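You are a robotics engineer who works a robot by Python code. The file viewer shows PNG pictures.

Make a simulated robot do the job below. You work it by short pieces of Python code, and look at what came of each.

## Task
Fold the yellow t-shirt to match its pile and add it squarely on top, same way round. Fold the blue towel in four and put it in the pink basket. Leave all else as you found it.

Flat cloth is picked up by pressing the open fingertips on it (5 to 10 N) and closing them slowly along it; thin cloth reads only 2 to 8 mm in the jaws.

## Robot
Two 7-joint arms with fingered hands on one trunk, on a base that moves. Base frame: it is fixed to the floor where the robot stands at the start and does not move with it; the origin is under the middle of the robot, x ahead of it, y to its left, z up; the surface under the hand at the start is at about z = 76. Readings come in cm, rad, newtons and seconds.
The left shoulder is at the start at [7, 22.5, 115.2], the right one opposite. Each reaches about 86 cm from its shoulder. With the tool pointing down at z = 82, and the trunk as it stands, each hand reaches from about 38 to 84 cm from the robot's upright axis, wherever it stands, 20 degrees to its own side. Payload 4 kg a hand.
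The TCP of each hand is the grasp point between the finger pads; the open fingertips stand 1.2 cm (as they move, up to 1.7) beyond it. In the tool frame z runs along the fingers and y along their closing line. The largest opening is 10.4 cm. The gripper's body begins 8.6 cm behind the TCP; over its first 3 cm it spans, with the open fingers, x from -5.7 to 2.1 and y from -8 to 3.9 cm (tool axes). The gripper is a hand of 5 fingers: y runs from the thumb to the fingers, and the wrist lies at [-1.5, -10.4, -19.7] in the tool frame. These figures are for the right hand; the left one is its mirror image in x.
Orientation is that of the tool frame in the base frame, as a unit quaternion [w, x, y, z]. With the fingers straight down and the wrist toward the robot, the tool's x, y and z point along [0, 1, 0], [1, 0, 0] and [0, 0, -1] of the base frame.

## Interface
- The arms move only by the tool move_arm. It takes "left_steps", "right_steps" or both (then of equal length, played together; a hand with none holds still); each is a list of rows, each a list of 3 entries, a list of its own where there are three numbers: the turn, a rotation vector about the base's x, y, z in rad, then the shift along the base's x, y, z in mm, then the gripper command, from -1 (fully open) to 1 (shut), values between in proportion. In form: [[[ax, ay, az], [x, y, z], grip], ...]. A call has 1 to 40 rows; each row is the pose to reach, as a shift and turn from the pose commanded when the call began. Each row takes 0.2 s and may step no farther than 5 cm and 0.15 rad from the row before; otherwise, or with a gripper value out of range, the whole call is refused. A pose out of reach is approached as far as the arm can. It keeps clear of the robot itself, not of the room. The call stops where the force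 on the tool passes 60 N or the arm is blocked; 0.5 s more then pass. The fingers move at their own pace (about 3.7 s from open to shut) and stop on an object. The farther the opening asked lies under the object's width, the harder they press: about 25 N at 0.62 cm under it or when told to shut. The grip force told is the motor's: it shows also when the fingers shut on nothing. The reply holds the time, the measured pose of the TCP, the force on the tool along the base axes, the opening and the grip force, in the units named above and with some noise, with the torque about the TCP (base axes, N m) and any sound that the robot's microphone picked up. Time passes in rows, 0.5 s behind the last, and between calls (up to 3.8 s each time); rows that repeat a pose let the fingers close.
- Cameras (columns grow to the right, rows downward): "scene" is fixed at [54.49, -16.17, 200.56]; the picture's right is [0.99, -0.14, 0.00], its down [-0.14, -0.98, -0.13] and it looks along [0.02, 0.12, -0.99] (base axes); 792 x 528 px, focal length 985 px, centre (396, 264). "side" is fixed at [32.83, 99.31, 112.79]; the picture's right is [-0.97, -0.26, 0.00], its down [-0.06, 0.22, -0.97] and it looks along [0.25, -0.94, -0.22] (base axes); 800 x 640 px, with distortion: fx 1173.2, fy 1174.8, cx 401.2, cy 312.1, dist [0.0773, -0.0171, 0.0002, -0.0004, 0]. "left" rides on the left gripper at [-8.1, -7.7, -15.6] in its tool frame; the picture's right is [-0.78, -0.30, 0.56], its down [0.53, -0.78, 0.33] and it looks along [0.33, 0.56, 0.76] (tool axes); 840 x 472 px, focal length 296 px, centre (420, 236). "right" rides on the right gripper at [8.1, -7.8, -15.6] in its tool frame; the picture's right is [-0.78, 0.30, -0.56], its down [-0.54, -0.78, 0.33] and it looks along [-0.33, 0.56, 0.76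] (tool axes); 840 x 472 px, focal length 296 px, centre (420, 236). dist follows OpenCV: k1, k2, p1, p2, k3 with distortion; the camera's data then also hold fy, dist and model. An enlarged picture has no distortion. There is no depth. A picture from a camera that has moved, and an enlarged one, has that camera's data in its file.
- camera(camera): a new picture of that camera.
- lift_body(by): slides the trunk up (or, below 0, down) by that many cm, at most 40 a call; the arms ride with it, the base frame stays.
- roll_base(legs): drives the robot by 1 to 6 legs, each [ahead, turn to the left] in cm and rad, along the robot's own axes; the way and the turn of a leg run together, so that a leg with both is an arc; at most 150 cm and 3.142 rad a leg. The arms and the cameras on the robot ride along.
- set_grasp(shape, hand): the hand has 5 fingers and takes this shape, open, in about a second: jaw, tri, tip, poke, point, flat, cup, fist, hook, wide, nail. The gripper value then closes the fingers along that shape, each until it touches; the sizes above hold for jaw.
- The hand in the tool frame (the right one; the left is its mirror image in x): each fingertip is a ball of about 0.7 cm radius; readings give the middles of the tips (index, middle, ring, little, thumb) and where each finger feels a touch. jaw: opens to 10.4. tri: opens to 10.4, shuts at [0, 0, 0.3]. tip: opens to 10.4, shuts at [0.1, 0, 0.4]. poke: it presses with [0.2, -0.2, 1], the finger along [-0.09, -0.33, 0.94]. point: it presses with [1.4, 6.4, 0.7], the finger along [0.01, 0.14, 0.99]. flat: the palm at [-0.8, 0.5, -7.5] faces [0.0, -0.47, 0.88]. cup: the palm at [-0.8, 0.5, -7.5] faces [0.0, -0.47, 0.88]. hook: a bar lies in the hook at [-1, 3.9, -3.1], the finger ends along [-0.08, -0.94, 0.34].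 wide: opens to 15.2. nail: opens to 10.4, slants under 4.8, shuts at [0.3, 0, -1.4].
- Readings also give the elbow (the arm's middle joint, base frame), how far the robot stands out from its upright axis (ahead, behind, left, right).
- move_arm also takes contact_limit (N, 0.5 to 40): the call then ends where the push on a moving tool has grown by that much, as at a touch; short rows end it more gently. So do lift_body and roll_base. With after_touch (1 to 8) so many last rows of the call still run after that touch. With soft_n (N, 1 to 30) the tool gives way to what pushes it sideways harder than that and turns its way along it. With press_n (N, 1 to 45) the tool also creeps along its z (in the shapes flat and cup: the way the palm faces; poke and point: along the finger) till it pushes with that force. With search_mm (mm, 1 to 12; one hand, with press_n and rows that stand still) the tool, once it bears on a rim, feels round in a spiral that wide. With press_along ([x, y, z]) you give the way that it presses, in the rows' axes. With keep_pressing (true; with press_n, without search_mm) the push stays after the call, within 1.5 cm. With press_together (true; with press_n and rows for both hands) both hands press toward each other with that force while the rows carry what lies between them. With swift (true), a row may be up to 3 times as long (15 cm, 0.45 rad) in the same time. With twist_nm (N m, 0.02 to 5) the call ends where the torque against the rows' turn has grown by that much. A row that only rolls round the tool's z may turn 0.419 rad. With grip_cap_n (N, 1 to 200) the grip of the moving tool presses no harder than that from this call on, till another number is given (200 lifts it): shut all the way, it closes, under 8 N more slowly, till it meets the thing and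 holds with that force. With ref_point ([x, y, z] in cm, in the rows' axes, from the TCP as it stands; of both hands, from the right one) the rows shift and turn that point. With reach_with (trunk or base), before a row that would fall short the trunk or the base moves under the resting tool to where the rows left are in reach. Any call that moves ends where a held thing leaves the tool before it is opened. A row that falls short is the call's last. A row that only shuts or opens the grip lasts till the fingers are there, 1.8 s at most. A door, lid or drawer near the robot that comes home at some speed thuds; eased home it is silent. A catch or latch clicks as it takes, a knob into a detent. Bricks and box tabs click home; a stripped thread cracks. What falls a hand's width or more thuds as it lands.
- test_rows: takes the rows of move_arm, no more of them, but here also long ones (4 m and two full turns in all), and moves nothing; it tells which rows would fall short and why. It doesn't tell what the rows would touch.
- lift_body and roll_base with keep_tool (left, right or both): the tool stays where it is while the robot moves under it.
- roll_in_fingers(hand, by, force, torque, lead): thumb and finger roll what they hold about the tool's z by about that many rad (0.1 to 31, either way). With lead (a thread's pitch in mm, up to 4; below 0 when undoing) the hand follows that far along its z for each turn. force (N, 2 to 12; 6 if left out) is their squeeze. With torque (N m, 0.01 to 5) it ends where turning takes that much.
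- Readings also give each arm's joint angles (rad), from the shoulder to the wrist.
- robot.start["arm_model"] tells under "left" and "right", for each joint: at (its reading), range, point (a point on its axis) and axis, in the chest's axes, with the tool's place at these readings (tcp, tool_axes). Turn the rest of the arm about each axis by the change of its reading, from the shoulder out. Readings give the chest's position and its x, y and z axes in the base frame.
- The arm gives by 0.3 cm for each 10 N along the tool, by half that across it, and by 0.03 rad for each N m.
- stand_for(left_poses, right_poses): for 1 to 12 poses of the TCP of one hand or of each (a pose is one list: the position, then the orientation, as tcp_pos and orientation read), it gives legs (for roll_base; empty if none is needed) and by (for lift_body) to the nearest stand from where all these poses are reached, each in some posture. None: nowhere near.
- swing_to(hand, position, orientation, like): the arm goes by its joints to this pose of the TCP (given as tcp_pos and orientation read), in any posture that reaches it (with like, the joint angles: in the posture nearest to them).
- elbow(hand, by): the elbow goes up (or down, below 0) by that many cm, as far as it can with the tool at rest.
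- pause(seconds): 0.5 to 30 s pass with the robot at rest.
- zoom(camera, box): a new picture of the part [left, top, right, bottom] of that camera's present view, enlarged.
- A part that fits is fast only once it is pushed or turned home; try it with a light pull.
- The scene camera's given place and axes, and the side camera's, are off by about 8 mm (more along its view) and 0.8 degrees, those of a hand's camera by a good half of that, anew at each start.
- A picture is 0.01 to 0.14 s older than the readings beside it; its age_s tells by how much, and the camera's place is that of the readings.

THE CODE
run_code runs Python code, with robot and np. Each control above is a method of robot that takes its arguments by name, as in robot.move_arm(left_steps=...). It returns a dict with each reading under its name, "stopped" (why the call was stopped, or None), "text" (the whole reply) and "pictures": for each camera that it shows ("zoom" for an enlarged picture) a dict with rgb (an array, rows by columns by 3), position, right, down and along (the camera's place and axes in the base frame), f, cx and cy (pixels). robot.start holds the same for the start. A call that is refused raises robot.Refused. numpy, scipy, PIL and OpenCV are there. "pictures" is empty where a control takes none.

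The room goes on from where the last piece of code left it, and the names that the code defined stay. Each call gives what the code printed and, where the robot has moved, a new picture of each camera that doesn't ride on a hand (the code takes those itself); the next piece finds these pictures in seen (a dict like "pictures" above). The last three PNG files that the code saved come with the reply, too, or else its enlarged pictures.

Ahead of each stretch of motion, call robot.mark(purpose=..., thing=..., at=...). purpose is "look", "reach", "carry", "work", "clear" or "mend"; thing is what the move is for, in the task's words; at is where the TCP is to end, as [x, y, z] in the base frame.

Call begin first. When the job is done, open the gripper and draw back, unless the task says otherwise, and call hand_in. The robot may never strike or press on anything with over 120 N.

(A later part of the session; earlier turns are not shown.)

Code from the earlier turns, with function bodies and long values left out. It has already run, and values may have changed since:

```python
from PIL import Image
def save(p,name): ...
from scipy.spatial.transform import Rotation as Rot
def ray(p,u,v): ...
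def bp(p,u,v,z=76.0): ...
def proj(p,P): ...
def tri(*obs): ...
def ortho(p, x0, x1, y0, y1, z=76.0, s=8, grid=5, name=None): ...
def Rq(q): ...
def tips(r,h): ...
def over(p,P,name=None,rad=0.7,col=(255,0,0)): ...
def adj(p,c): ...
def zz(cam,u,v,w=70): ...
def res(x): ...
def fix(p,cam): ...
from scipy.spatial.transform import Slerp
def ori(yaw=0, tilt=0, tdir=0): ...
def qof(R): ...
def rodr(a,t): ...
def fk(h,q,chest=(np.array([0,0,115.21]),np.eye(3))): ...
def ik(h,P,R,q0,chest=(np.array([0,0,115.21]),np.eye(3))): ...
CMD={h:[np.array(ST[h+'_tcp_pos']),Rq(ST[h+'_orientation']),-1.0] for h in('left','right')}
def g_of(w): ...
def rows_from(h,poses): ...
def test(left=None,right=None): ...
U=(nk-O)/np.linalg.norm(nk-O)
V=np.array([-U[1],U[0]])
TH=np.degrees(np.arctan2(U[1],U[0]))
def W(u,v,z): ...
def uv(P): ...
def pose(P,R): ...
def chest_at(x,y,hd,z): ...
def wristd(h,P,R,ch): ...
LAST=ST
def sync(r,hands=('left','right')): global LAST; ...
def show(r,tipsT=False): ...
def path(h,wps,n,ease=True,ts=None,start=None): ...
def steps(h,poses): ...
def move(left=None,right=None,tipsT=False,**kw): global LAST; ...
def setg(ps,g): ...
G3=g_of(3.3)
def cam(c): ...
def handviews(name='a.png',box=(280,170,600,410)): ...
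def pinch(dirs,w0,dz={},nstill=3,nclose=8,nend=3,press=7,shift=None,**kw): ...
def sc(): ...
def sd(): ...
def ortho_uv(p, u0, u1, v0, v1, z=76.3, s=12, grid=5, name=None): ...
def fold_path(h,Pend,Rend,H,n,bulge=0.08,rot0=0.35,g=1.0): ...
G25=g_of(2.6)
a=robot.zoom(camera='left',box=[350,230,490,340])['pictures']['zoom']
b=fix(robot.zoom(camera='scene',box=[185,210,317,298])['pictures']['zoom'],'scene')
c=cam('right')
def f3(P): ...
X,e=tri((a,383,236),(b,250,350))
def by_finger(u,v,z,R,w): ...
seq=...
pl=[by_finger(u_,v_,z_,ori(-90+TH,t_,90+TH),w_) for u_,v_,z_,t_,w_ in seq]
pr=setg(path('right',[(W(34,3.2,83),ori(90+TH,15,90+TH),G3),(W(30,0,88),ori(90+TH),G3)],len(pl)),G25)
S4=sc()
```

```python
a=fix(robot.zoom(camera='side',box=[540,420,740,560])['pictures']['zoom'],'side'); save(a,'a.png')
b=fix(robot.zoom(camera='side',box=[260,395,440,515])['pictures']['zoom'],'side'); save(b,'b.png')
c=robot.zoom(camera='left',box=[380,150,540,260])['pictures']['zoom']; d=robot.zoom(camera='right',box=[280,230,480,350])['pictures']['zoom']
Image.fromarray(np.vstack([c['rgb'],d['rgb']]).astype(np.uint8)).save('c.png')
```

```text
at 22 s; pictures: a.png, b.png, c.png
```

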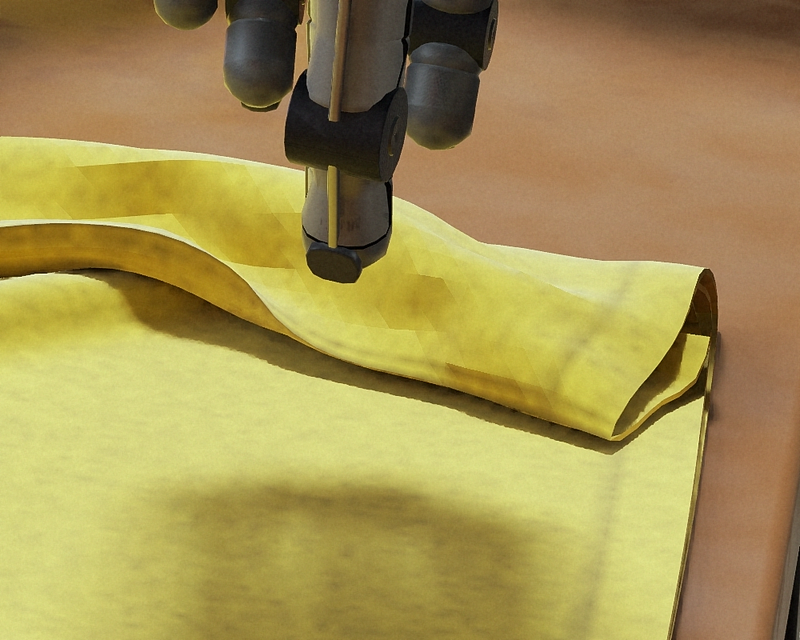

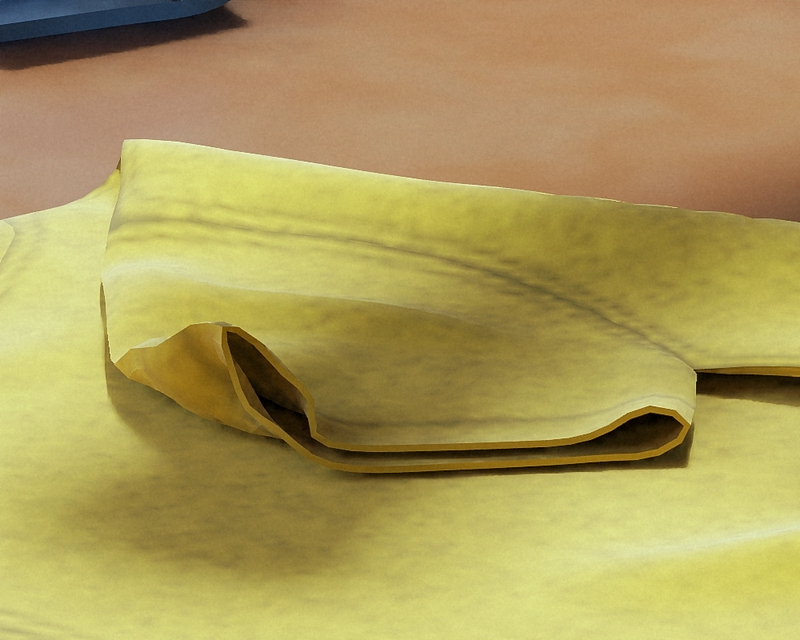

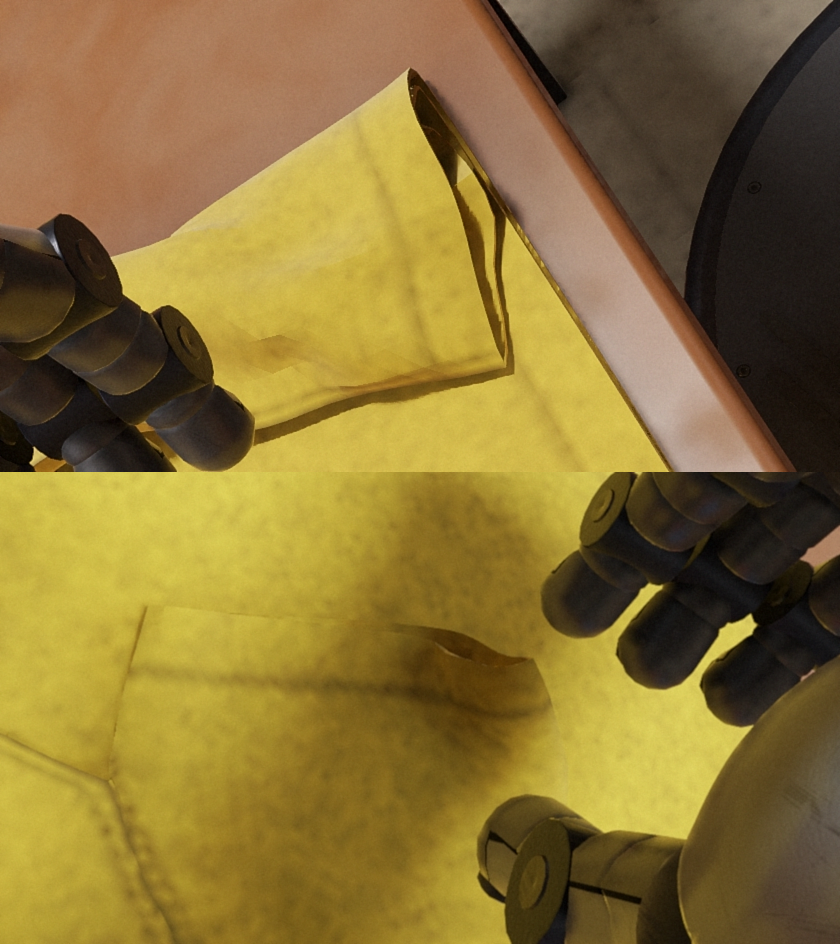

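```python
robot.mark(purpose='mend',thing='yellow t-shirt',at=[float(v) for v in W(2.9,-5.6,77.6)])
RL=ori(-90+TH); RR=ori(90+TH); GS=g_of(0.3)
pl=setg(path('left',[(W(4.3,12,81),RL,G3),(W(4,12.5,78),RL,G3)],8),G3)+[(W(4,12.5,z_),RL,G3) for z_ in(77.5,77.25,77.2)]
pr=setg(path('right',[(W(10,-1.3,84),RR,GS),(W(4.2,-1.2,79.6),RR,GS)],11),GS)
pr+=[(W(4.1,-1.2,z_),RR,GS) for z_ in(78.5,77.9,77.6)]
pr+=[(W(4.1-1.2*s,-1.2-4.4*s,77.58),RR,GS) for s in(0.08,0.22,0.4,0.58,0.76,0.91,1,1)]
pl+=[pl[-1]]*(len(pr)-len(pl))
print(steps('left',pl),steps('right',pr)); t=robot.test_rows(left_steps=rows_from('left',pl),right_steps=rows_from('right',pr))['text']; print(t)
if t.startswith('every'):
    r=move(pl,pr)
    handviews(box=(200,110,700,440)); S4=sc(); ortho_uv(S4,-5,50,-25,30,z=76.6,s=15,name='b.png')
```

```text
(1.45, 0.0) (3.12, 0.0)
every row is in reach
left fingertips at the last pose, as now bent (base frame): [[35.7, 18.8, 76.7], [37.4, 18.7, 76.7], [39.1, 18.5, 77.1], [40.6, 18.2, 78.3], [36.8, 25.8, 76.8]]
right fingertips at the last pose, as now bent (base frame): [[33.6, 6.2, 77.0], [35.3, 6.1, 77.0], [36.9, 6.0, 77.4], [38.5, 6.2, 78.6], [33.9, 2.1, 77.1]]
t 27.0 stopped None base [9.19, 0.72, 0.144] chest z 115.18
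  left [36.54 22.07 77.32] uv [ 3.96 12.42] F [0.0, -0.8, 6.8] w 3.55 gf 9.7 elbow [20.2, 55.1, 107.2]
  right [34.07  4.24 77.56] uv [ 2.82 -5.54] F [1.1, 3.6, 2.2] w 0.31 gf 0.0 elbow [29.1, -35.0, 87.1]
   ["left joints allow a turn about the tool's z of: [3.665, -1.222]", "right joints allow a turn about the tool's z of: [0.524, -3.84]"]
at 28 s; pictures: scene, side, a.png, b.png
```

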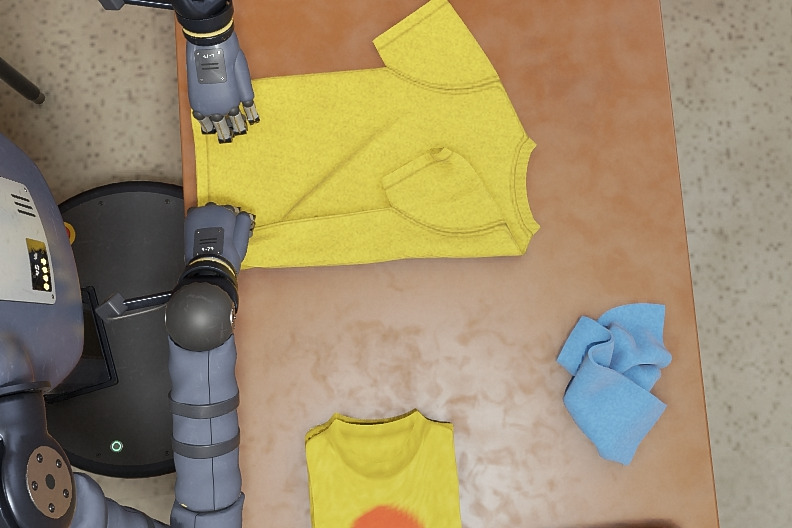

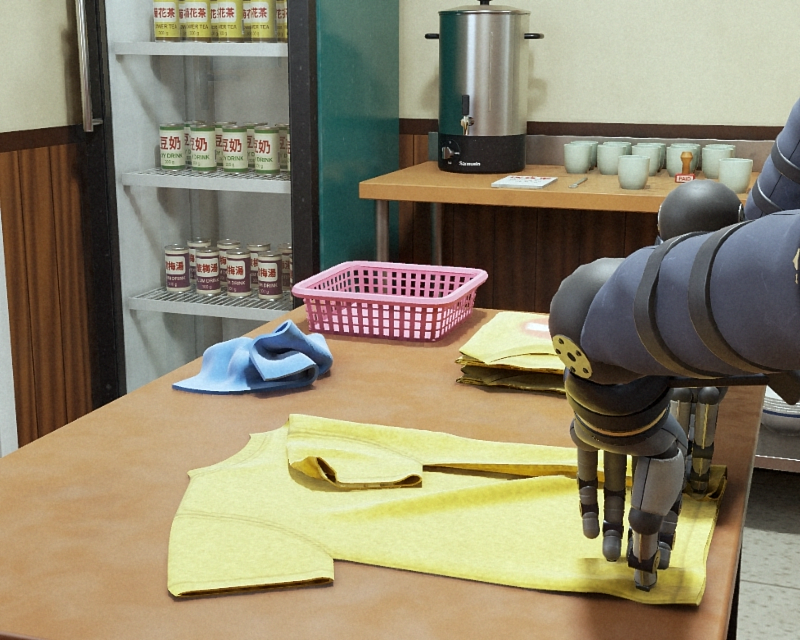

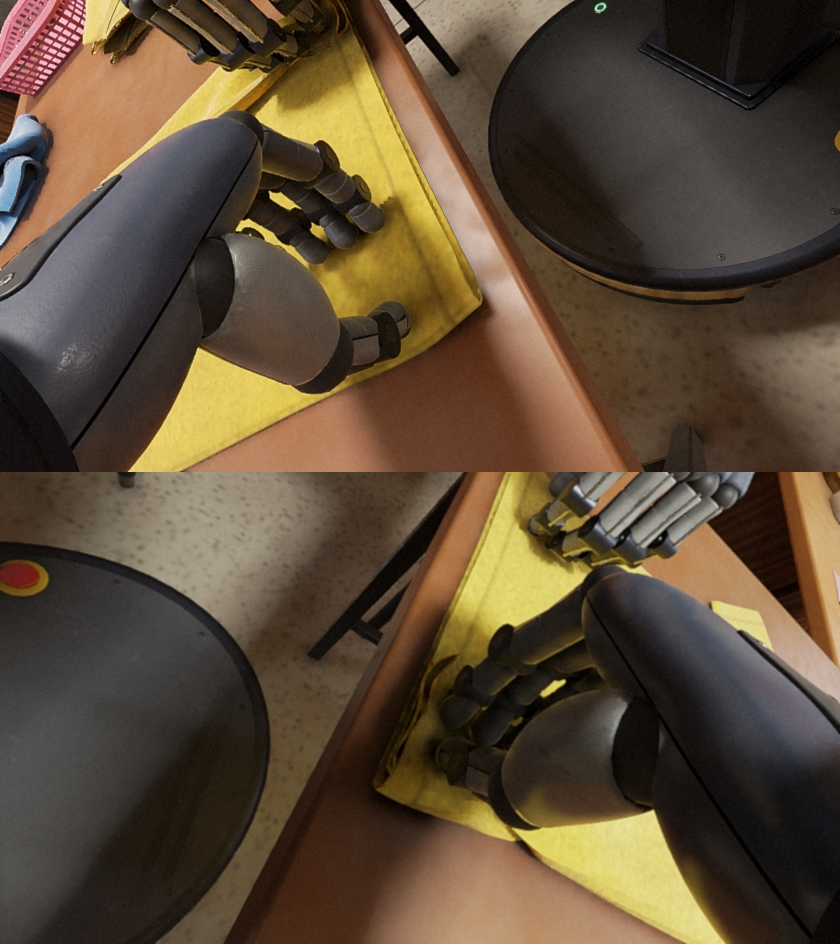

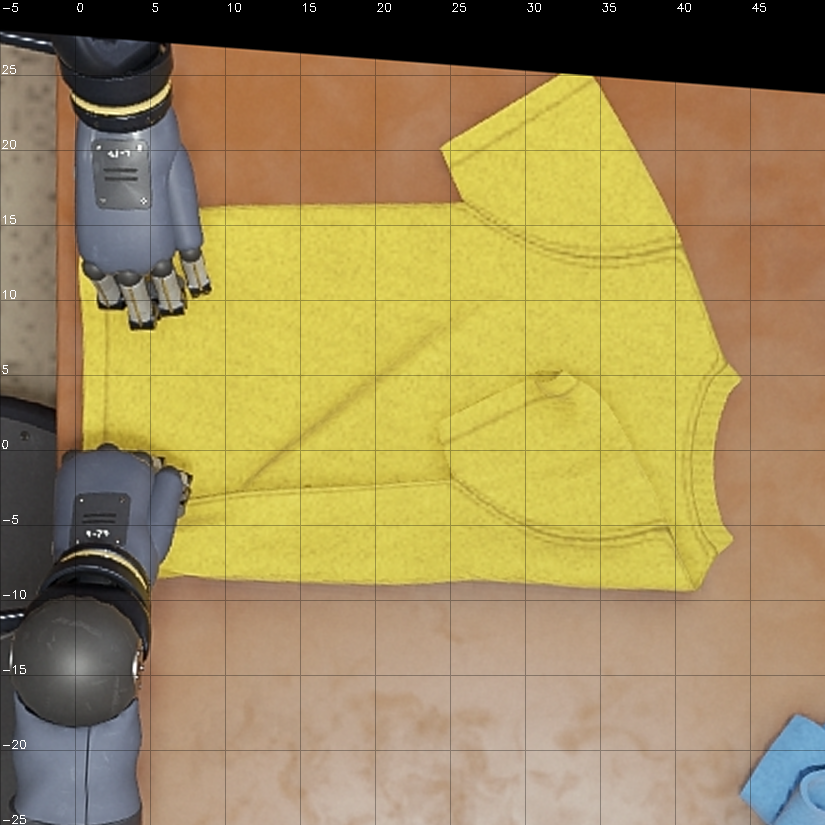

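```python
robot.mark(purpose='reach',thing='yellow t-shirt',at=[float(v) for v in W(33.2,23,79)])
W2=2.9; G2=g_of(W2)
dL=np.array([1,-1])/2**.5
cH=np.array([0.1,16.5])+dL*(0.9+W2/2+0.7)
gL=(W(33.2,22.9,79.0),ori(-85+TH),G2); gR=(W(cH[0],cH[1],79.0),ori(135+TH),G2)
pl=path('left',[(W(4.2,12.7,79.5),ori(-90+TH),G3),(W(14,19,84),ori(-88+TH),G2),(W(30,22.7,82),ori(-85+TH),G2),gL],17,ts=[.17,.42,.78,1])
pr=path('right',[(W(2.8,-5.5,80),ori(90+TH),GS),(W(2.8,-2,83),ori(95+TH),G2),(W(2.5,11,82),ori(130+TH),G2),gR],17,ts=[.17,.36,.78,1])
pl=[(p[0],p[1],G3 if i<3 else G2) for i,p in enumerate(pl)]; pr=[(p[0],p[1],GS if i<3 else G2) for i,p in enumerate(pr)]
print(steps('left',pl),steps('right',pr)); t=robot.test_rows(left_steps=rows_from('left',pl),right_steps=rows_from('right',pr))['text']; print(t)
if t.startswith('every'):
    r=move(pl,pr,tipsT=True)
    a=cam('left'); b=cam('right')
    Image.fromarray(np.hstack([ortho_uv(a,24,42,14,32,z=76.3,s=28,grid=2),ortho_uv(b,-6,12,6,24,z=76.3,s=28,grid=2)])).save('a.png'); S4=sc(); ortho_uv(S4,-5,50,-25,30,z=76.6,s=15,name='b.png')
    for h in('left','right'): print([f3(t_) for t_ in tips(r,h)])
```

```text
(4.43, 0.011) (2.66, 0.109)
every row is in reach
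left fingertips at the last pose, as now bent (base frame): [[65.9, 28.6, 78.6], [67.6, 28.3, 78.6], [69.3, 28.7, 78.9], [70.8, 28.6, 80.1], [66.3, 32.0, 78.7]]
right fingertips at the last pose, as now bent (base frame): [[34.0, 24.3, 78.4], [35.3, 25.4, 78.4], [36.4, 26.6, 78.8], [37.4, 27.7, 80.0], [35.6, 23.4, 78.5]]
t 31.5 stopped None base [9.19, 0.72, 0.144] chest z 115.18
  left [66.49 30.37 78.87] uv [33.21 22.92] F [1.0, 0.7, 0.7] w 2.81 gf 0.0 elbow [37.6, 43.4, 105.3]
    tips [[-0.65, 2.04, 0.33], [1.09, 2.16, 0.41], [2.78, 2.17, 0.01], [4.3, 2.44, -1.24], [0.0, -2.24, 0.28]]
  right [34.95 24.12 78.81] uv [ 2.23 14.35] F [0.8, 1.5, 0.4] w 2.81 gf 0.1 elbow [42.2, -13.2, 92.6]
    tips [[0.61, 2.2, 0.4], [-1.06, 2.18, 0.35], [-2.9, 2.18, -0.03], [-4.2, 2.35, -1.15], [0.03, -2.29, 0.26]]
   ["left joints allow a turn about the tool's z of: [0.524, -4.189]", "right joints allow a turn about the tool's z of: [1.396, -0.698]"]
[array([32.74, 20.83, 78.55]), array([34.49, 20.86, 78.47]), array([36.17, 21.  , 78.87]), array([37.71, 20.86, 80.12]), array([33.02, 25.15, 78.58])]
[array([ 0.24, 15.47, 78.4 ]), array([ 1.43, 16.63, 78.45]), array([ 2.73, 17.94, 78.83]), array([ 3.52, 18.98, 79.95]), array([ 3.83, 12.71, 78.56])]
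at 31 s; pictures: scene, side, a.png, b.png
```

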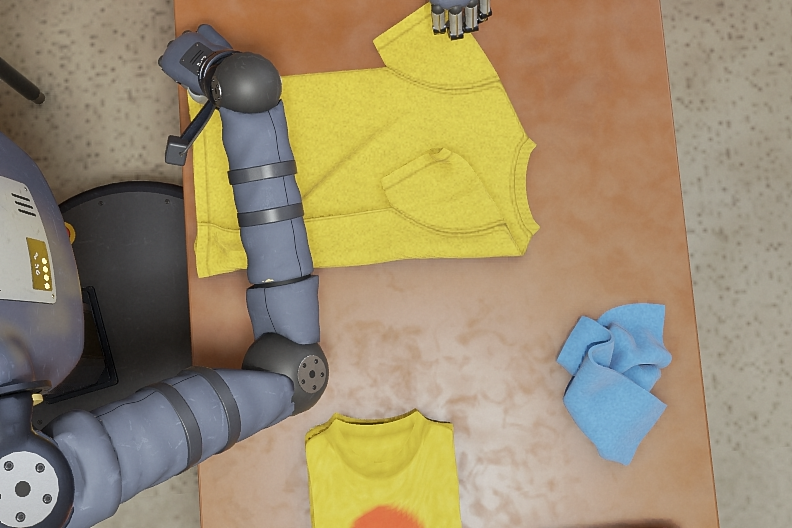

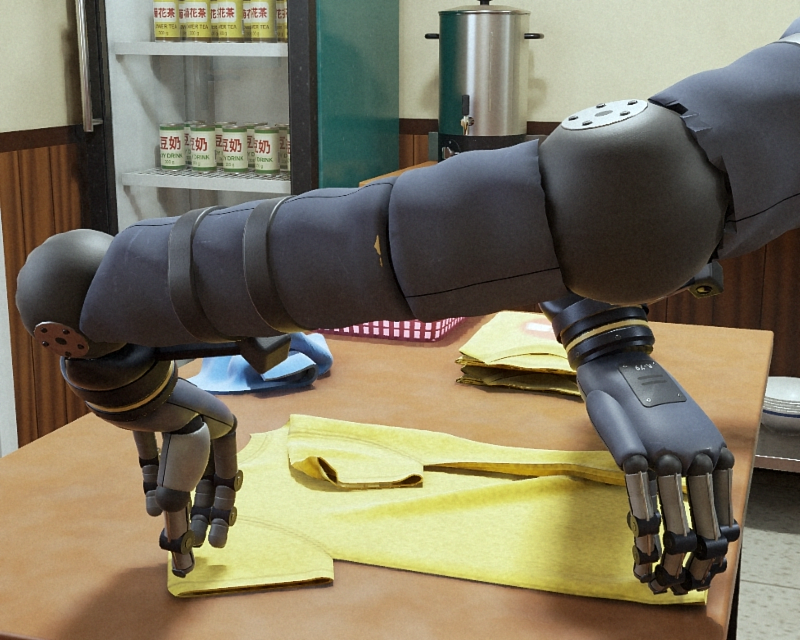

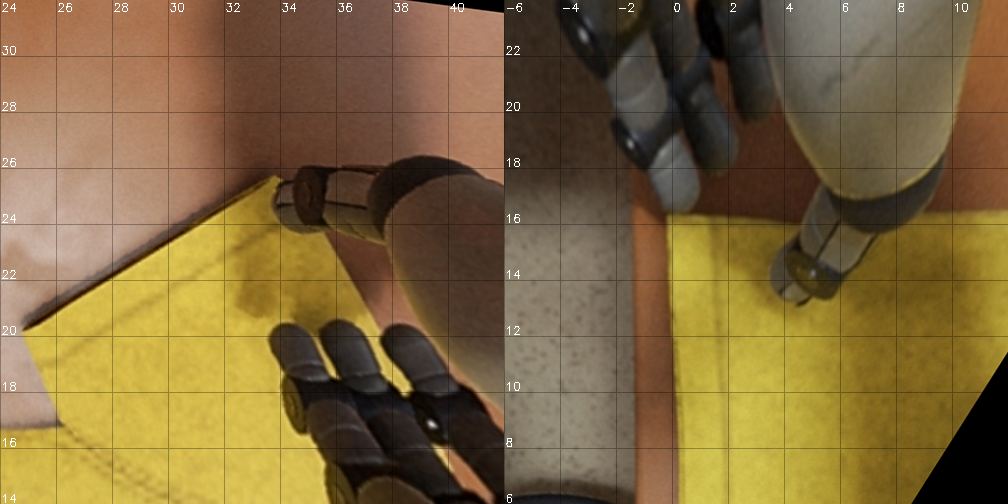

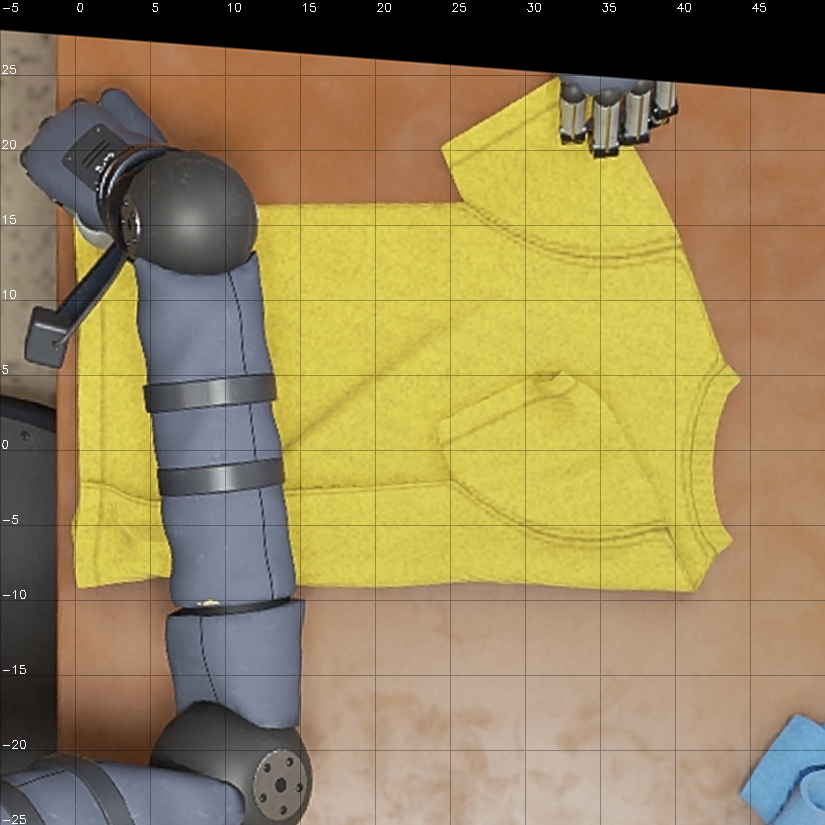

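```python
def pinch2(spec,w0,nstill=2,nclose=7,nend=3,press=7,**kw):
    # spec: hand -> (direction, shift); the shift leads the closing by about one row
    out={}
    for h,(d,sh) in spec.items():
        P0,R,_=CMD[h]; d=np.r_[d,0] if len(d)==2 else np.array(d); w=w0[h] if isinstance(w0,dict) else w0
        ps=[(P0,R,g_of(w))]*nstill
        for i in range(1,nclose+1):
            wi=w*(1-i/nclose); ps.append((P0+d*sh*min(1,(i+0.4)/nclose),R,g_of(wi)))
        ps+=[ps[-1]]*nend; out[h]=ps
    return move(out.get('left'),out.get('right'),tipsT=True,press_n=press,**kw)
def dirW(a,b): d=a*U+b*V; return d/np.linalg.norm(d)
pl=[(W(33.2+0.3*s,22.9-0.2*s,z_),gL[1],G2) for s,z_ in((.6,78.4),(1,77.8),(1,77.45),(1,77.3))]
pr=[(W(2.23+0.1*s,14.35-0.5*s,z_),gR[1],G2) for s,z_ in((.6,78.4),(1,77.8),(1,77.45),(1,77.33))]
r=move(pl,pr)
r=pinch2({'left':(dirW(0.087,-1),1.3),'right':(dirW(1,-1),1.8)},W2)
handviews(); S5=sc(); ortho_uv(S5,-5,50,-25,30,z=76.6,s=15,name='b.png');
```

```text
t 32.8 stopped None base [9.19, 0.72, 0.144] chest z 115.22
  left [66.77 30.11 77.31] uv [33.51 22.68] F [0.9, 0.7, 3.5] w 2.81 gf 0.0 elbow [38.0, 42.4, 104.6]
  right [34.93 23.65 77.34] uv [ 2.24 13.88] F [0.5, 1.7, 4.3] w 2.85 gf 0.1 elbow [44.0, -14.1, 94.4]
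   ["left joints allow a turn about the tool's z of: [0.349, -0.873]", "right joints allow a turn about the tool's z of: [1.571, -0.873]"]
t 35.7 stopped None base [9.19, 0.72, 0.144] chest z 115.21
  left [66.82 28.81 77.2 ] uv [33.66 21.39] F [2.2, 2.3, 6.9] w 0.7 gf 24.8 elbow [38.2, 42.0, 104.3]
    tips [[-0.81, 1.03, 0.33], [1.11, 0.85, 0.33], [2.78, 0.58, 0.02], [4.31, 0.85, -1.22], [-0.01, 0.0, -0.06]]
  right [36.   22.38 77.26] uv [ 3.4  12.69] F [-1.0, 2.2, 7.6] w 0.62 gf 25.3 elbow [44.2, -15.5, 94.3]
    tips [[0.49, 1.11, 0.38], [-1.24, 1.04, 0.32], [-2.83, 0.52, -0.07], [-4.35, 0.63, -1.17], [0.0, -0.1, -0.16]]
   ["left joints allow a turn about the tool's z of: [0.349, -0.873]", "right joints allow a turn about the tool's z of: [1.745, -1.047]"]
at 36 s; pictures: scene, side, a.png, b.png
```

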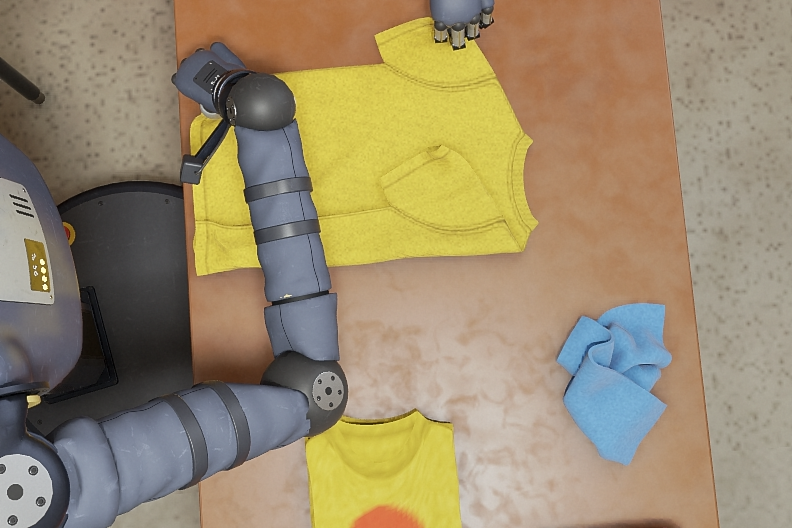

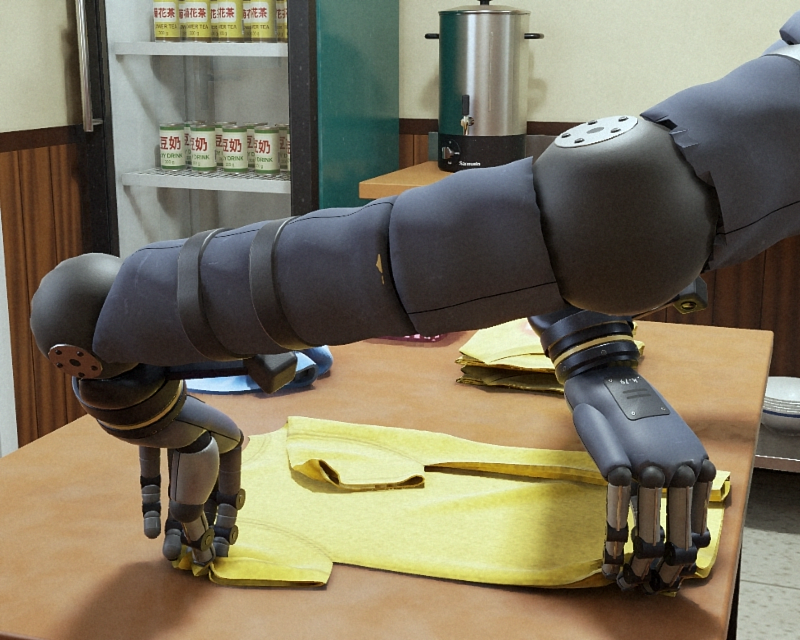

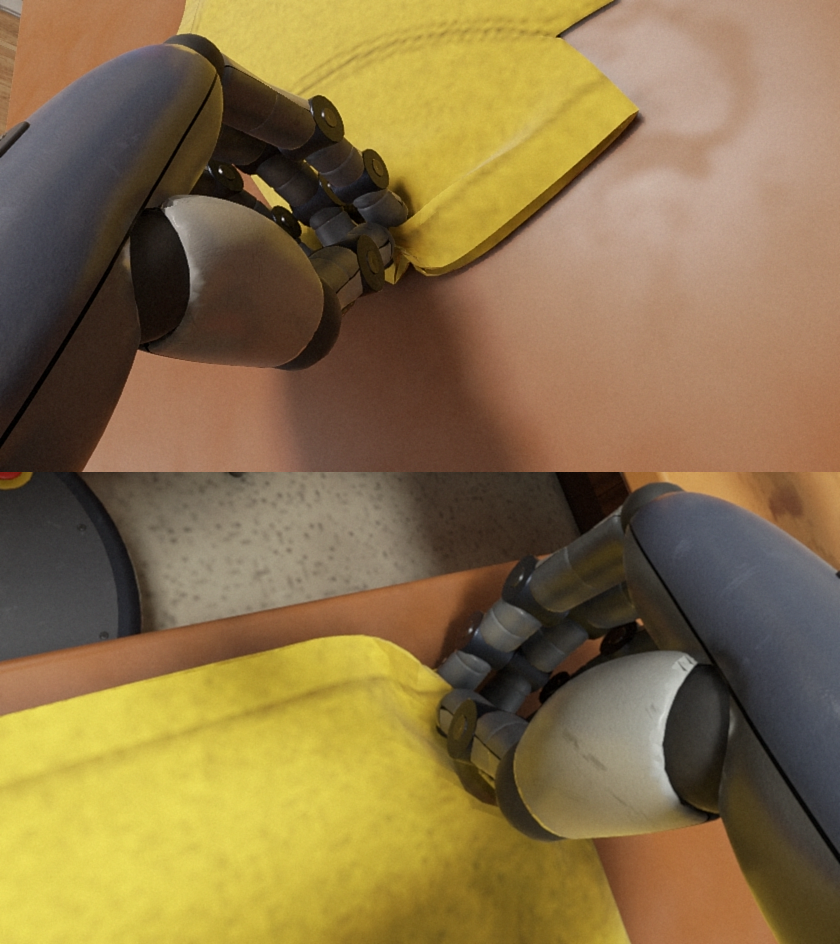

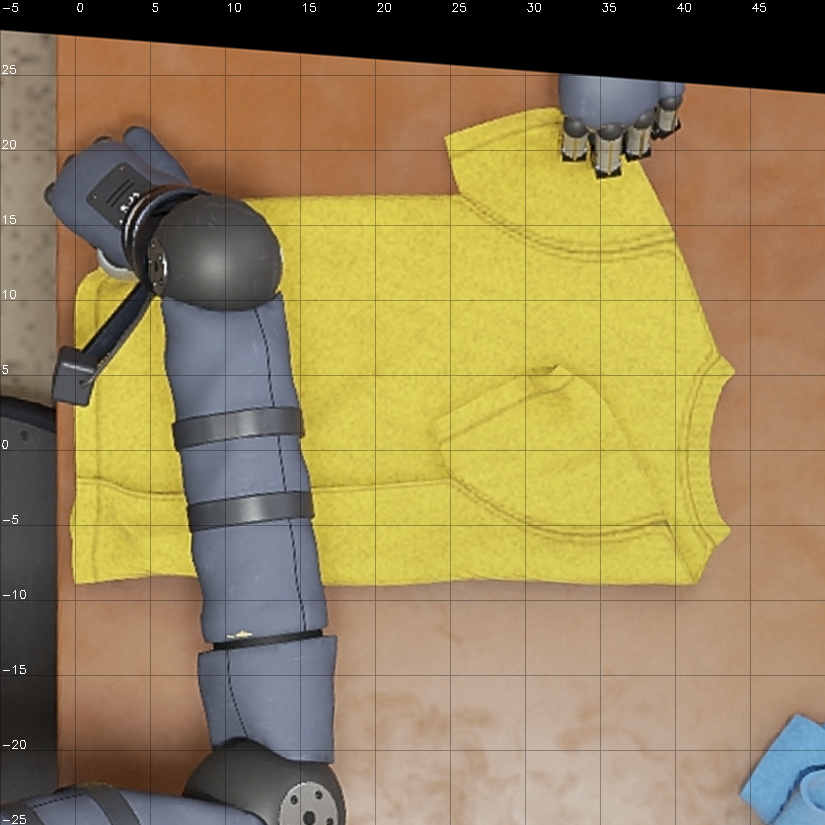

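```python
pl=fold_path('left',W(33.7,-2.6,79.2),ori(-90+TH,18,-90+TH),10.0,16)
pr=fold_path('right',W(3.0,6.0,78.5),ori(70+TH,25,-90+TH),3.2,16,rot0=0.1)
print(steps('left',pl),steps('right',pr)); t=robot.test_rows(left_steps=rows_from('left',pl),right_steps=rows_from('right',pr))['text']; print(t)
if t.startswith('every'):
    robot.mark(purpose='work',thing='yellow t-shirt',at=[float(v) for v in pl[-1][0]])
    r=move(pl,pr)
    handviews(box=(240,150,640,420)); S5=sc(); ortho_uv(S5,-5,50,-20,20,z=76.8,s=16,name='b.png')
```

```text
(2.56, 0.041) (0.8, 0.109)
every row is in reach
left fingertips at the last pose, as now bent (base frame): [[64.6, 4.3, 78.3], [66.1, 4.2, 78.3], [67.8, 4.4, 78.9], [69.3, 3.7, 79.9], [65.3, 4.8, 79.0]]
right fingertips at the last pose, as now bent (base frame): [[34.7, 16.5, 78.4], [36.7, 16.1, 78.2], [37.9, 14.8, 78.1], [39.2, 13.9, 79.0], [35.4, 15.8, 78.6]]
t 42.0 stopped None base [9.19, 0.72, 0.144] chest z 115.25
  left [65.07  4.92 78.98] uv [33.69 -2.57] F [0.0, 1.5, -0.4] w 0.2 gf 25.5 elbow [44.3, 29.3, 106.9]
  right [35.2  15.63 78.39] uv [3.11 5.9 ] F [1.7, 1.0, -0.7] w 0.0 gf 25.1 elbow [25.2, -31.3, 84.61]
   ["left joints allow a turn about the tool's z of: [0.524, -2.793]", "right joints allow a turn about the tool's z of: [0.698, -4.014]"]
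at 42 s; pictures: scene, side, a.png, b.png
```

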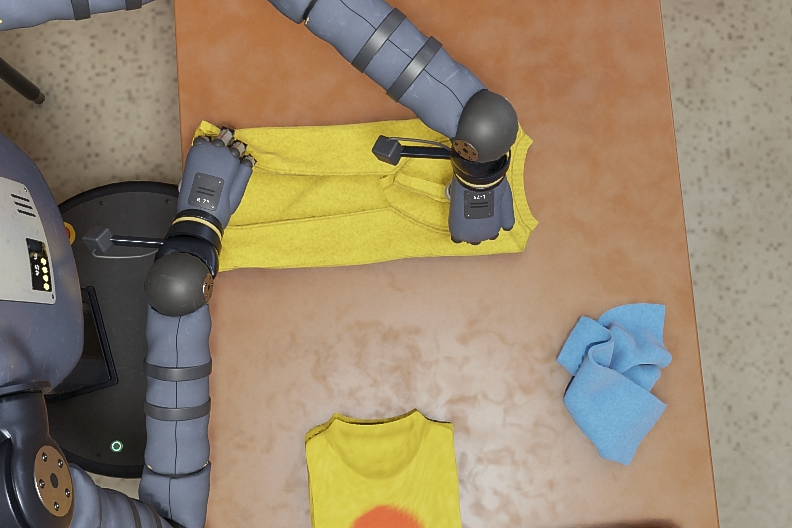

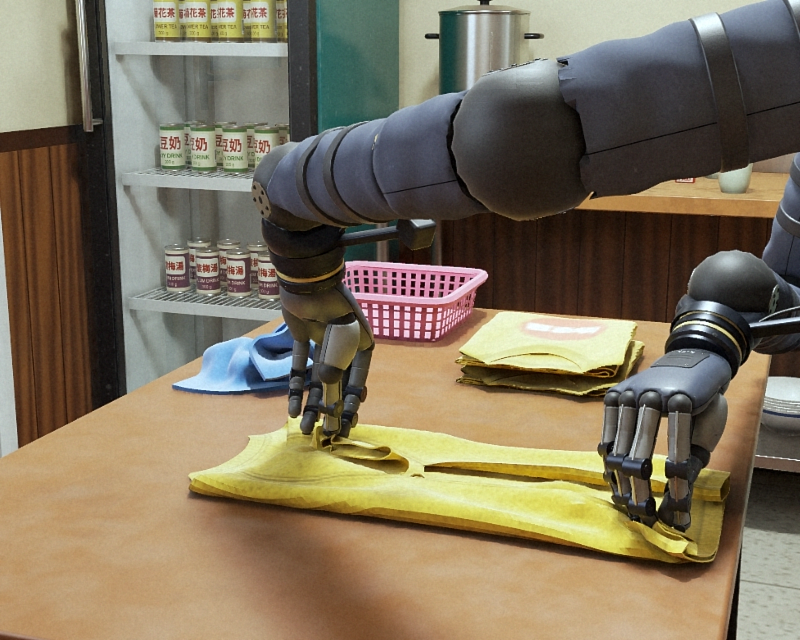

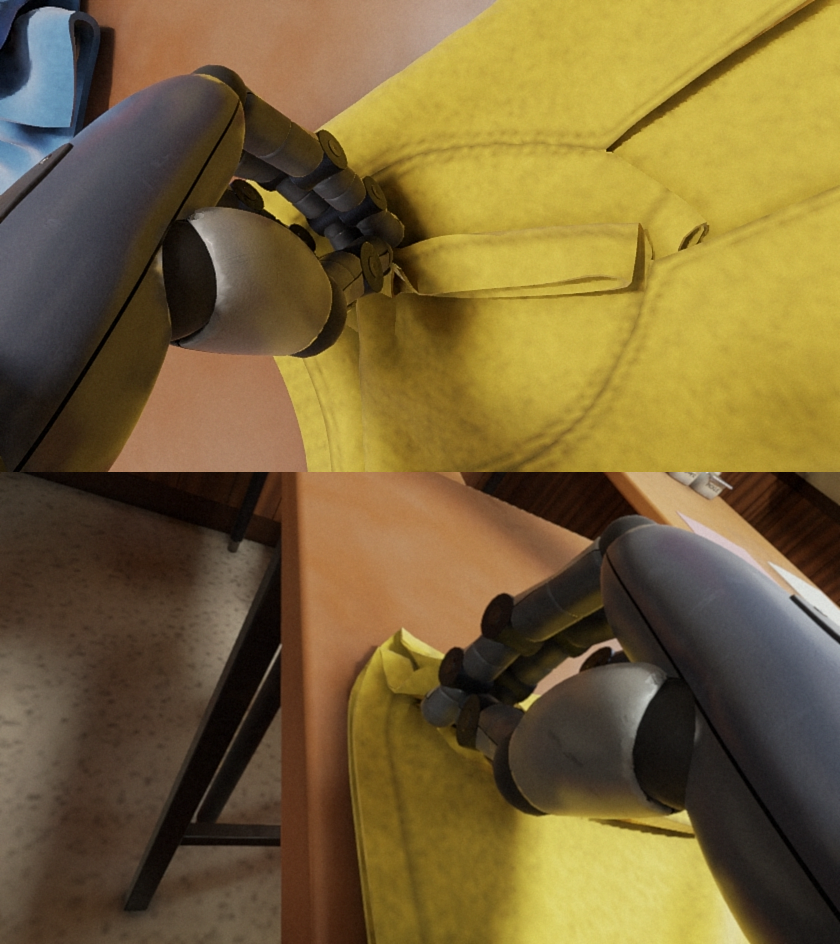

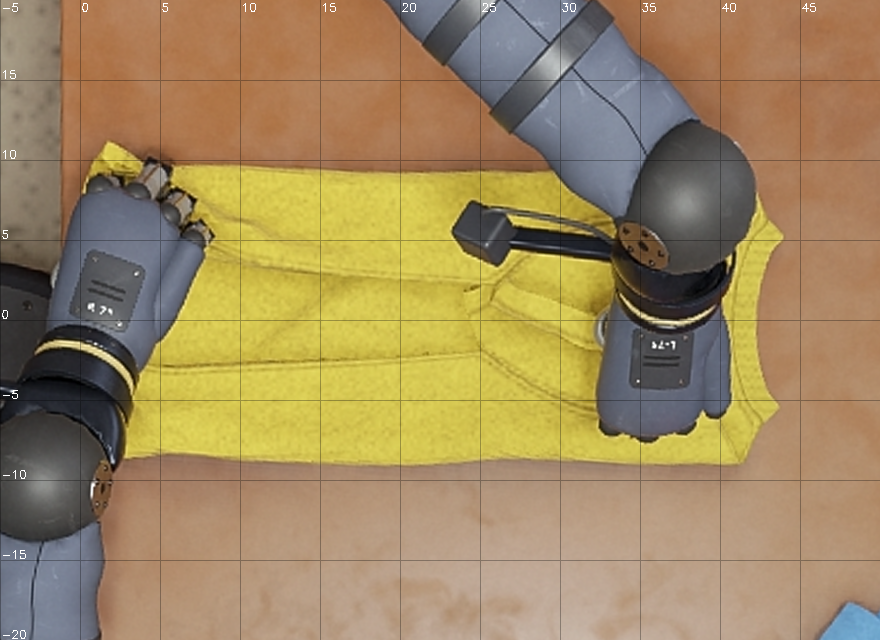

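```python
print(LAST['clock'],{h:(CMD[h][0],CMD[h][2]) for h in CMD})
a=fix(robot.zoom(camera='side',box=[580,470,740,590])['pictures']['zoom'],'side'); save(a,'a.png')
b=robot.zoom(camera='right',box=[380,220,540,320])['pictures']['zoom']; save(b,'b.png')
c=fix(robot.zoom(camera='scene',box=[180,105,312,193])['pictures']['zoom'],'scene'); over(c,tips(LAST,'right'),'c.png')
print([f3(t_) for t_ in tips(LAST,'right')]); print([f3(t_) for t_ in tips(LAST,'left')])
```

```text
42.0 {'left': (array([65.08,  4.88, 79.2 ]), 1.0), 'right': (array([35.1 , 15.74, 78.5 ]), 1.0)}
[array([ 2.52,  6.37, 78.38]), array([ 4.57,  6.59, 78.21]), array([ 5.75,  5.09, 78.04]), array([ 7.18,  4.33, 78.98]), array([ 3.54,  6.21, 78.78])]
[array([33.33, -3.29, 78.33]), array([34.79, -3.35, 78.32]), array([36.55, -2.8 , 78.87]), array([37.97, -3.41, 80.01]), array([33.85, -2.73, 78.97])]
at 42 s; pictures: a.png, b.png, c.png
```

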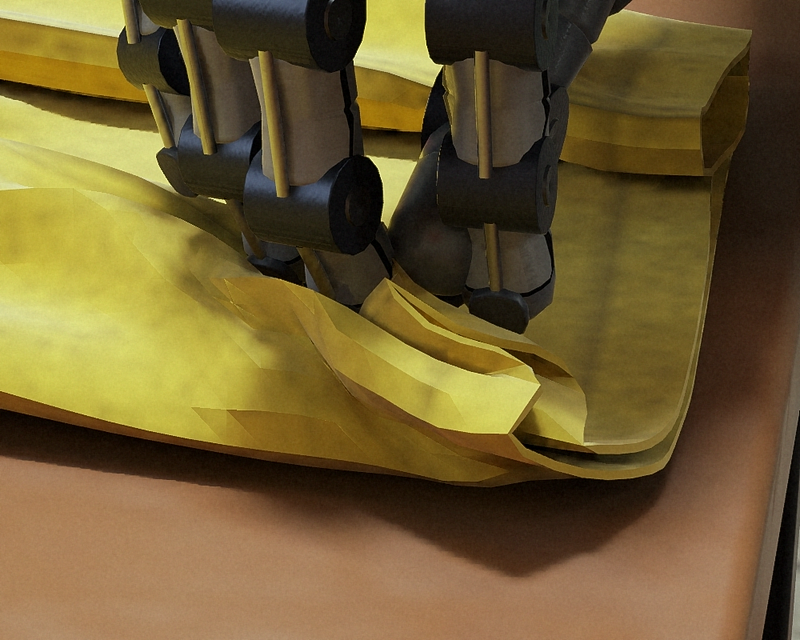

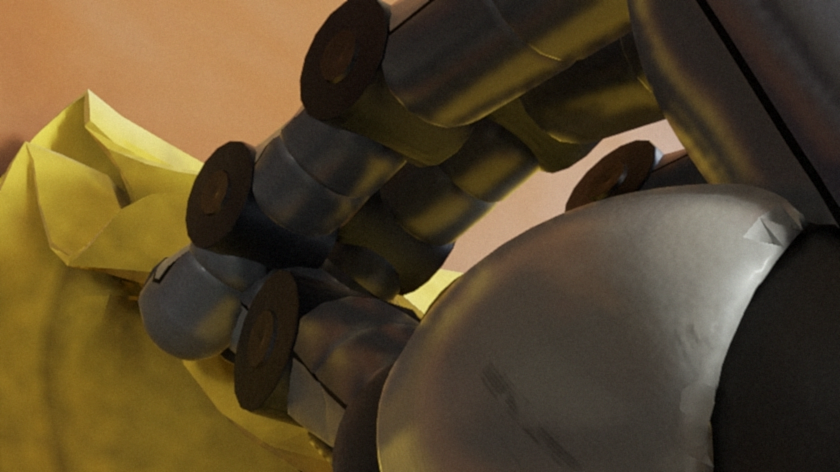

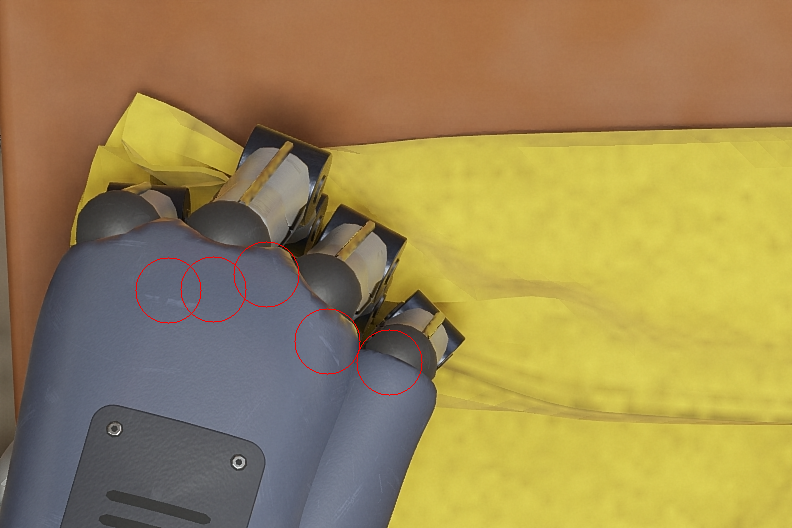

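```python
robot.mark(purpose='work',thing='yellow t-shirt',at=[float(v) for v in W(2.4,4.3,78.3)])
Rr1=ori(85+TH,30,-90+TH)
pr=[(W(3.0-0.6*s,6.0-1.7*s,78.5-0.2*s),Slerp([0,1],Rot.concatenate([CMD['right'][1],Rr1]))(s),1.0) for s in(.2,.5,.8,1)]
pr+=[(W(2.4,4.3-0.3*s,78.3+0.9*s),Slerp([0,1],Rot.concatenate([Rr1,ori(85+TH,12,-90+TH)]))(s),G25) for s in(.1,.25,.45,.65,.85,1,1)]
pl=[tuple(CMD['left'])]*2
pl+=[(W(33.7,v_,z_),ori(-90+TH,t_,-90+TH),G25) for v_,z_,t_ in((-2.7,79.3,16),(-2.9,79.4,13),(-3.3,79.5,9),(-3.9,79.6,5),(-4.7,79.7,3),(-5.6,79.9,2),(-6.4,80.6,1),(-6.8,82,0),(-6.5,84,0))]
print(len(pl),len(pr),steps('left',pl),steps('right',pr))
r=move(pl,pr)
a=fix(robot.zoom(camera='side',box=[580,470,740,590])['pictures']['zoom'],'side'); save(a,'a.png')
handviews('c.png',box=(240,150,640,420)); S5=sc(); ortho_uv(S5,-5,50,-20,20,z=76.8,s=16,name='b.png')
print([f3(t_) for t_ in tips(LAST,'right')])
```

```text
11 11 (2.02, 0.07) (0.54, 0.083)
t 44.6 stopped None base [9.19, 0.72, 0.144] chest z 115.15
  left [64.73  1.1  83.76] uv [33.63 -6.4 ] F [-0.8, -0.9, 1.4] w 2.77 gf 0.1 elbow [43.6, 31.7, 105.9]
  right [34.47 13.73 79.14] uv [2.52 3.95] F [1.0, 0.8, -0.3] w 2.54 gf 0.1 elbow [33.9, -30.4, 87.2]
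   ["left joints allow a turn about the tool's z of: [0.698, -3.142]", "right joints allow a turn about the tool's z of: [0.698, -4.014]"]
[array([ 2.05,  6.03, 79.2 ]), array([ 3.8 ,  5.89, 79.08]), array([ 5.46,  5.63, 79.52]), array([ 7.  ,  5.67, 80.69]), array([ 2.39,  2.03, 78.34])]
at 45 s; pictures: scene, side, a.png, c.png, b.png
```

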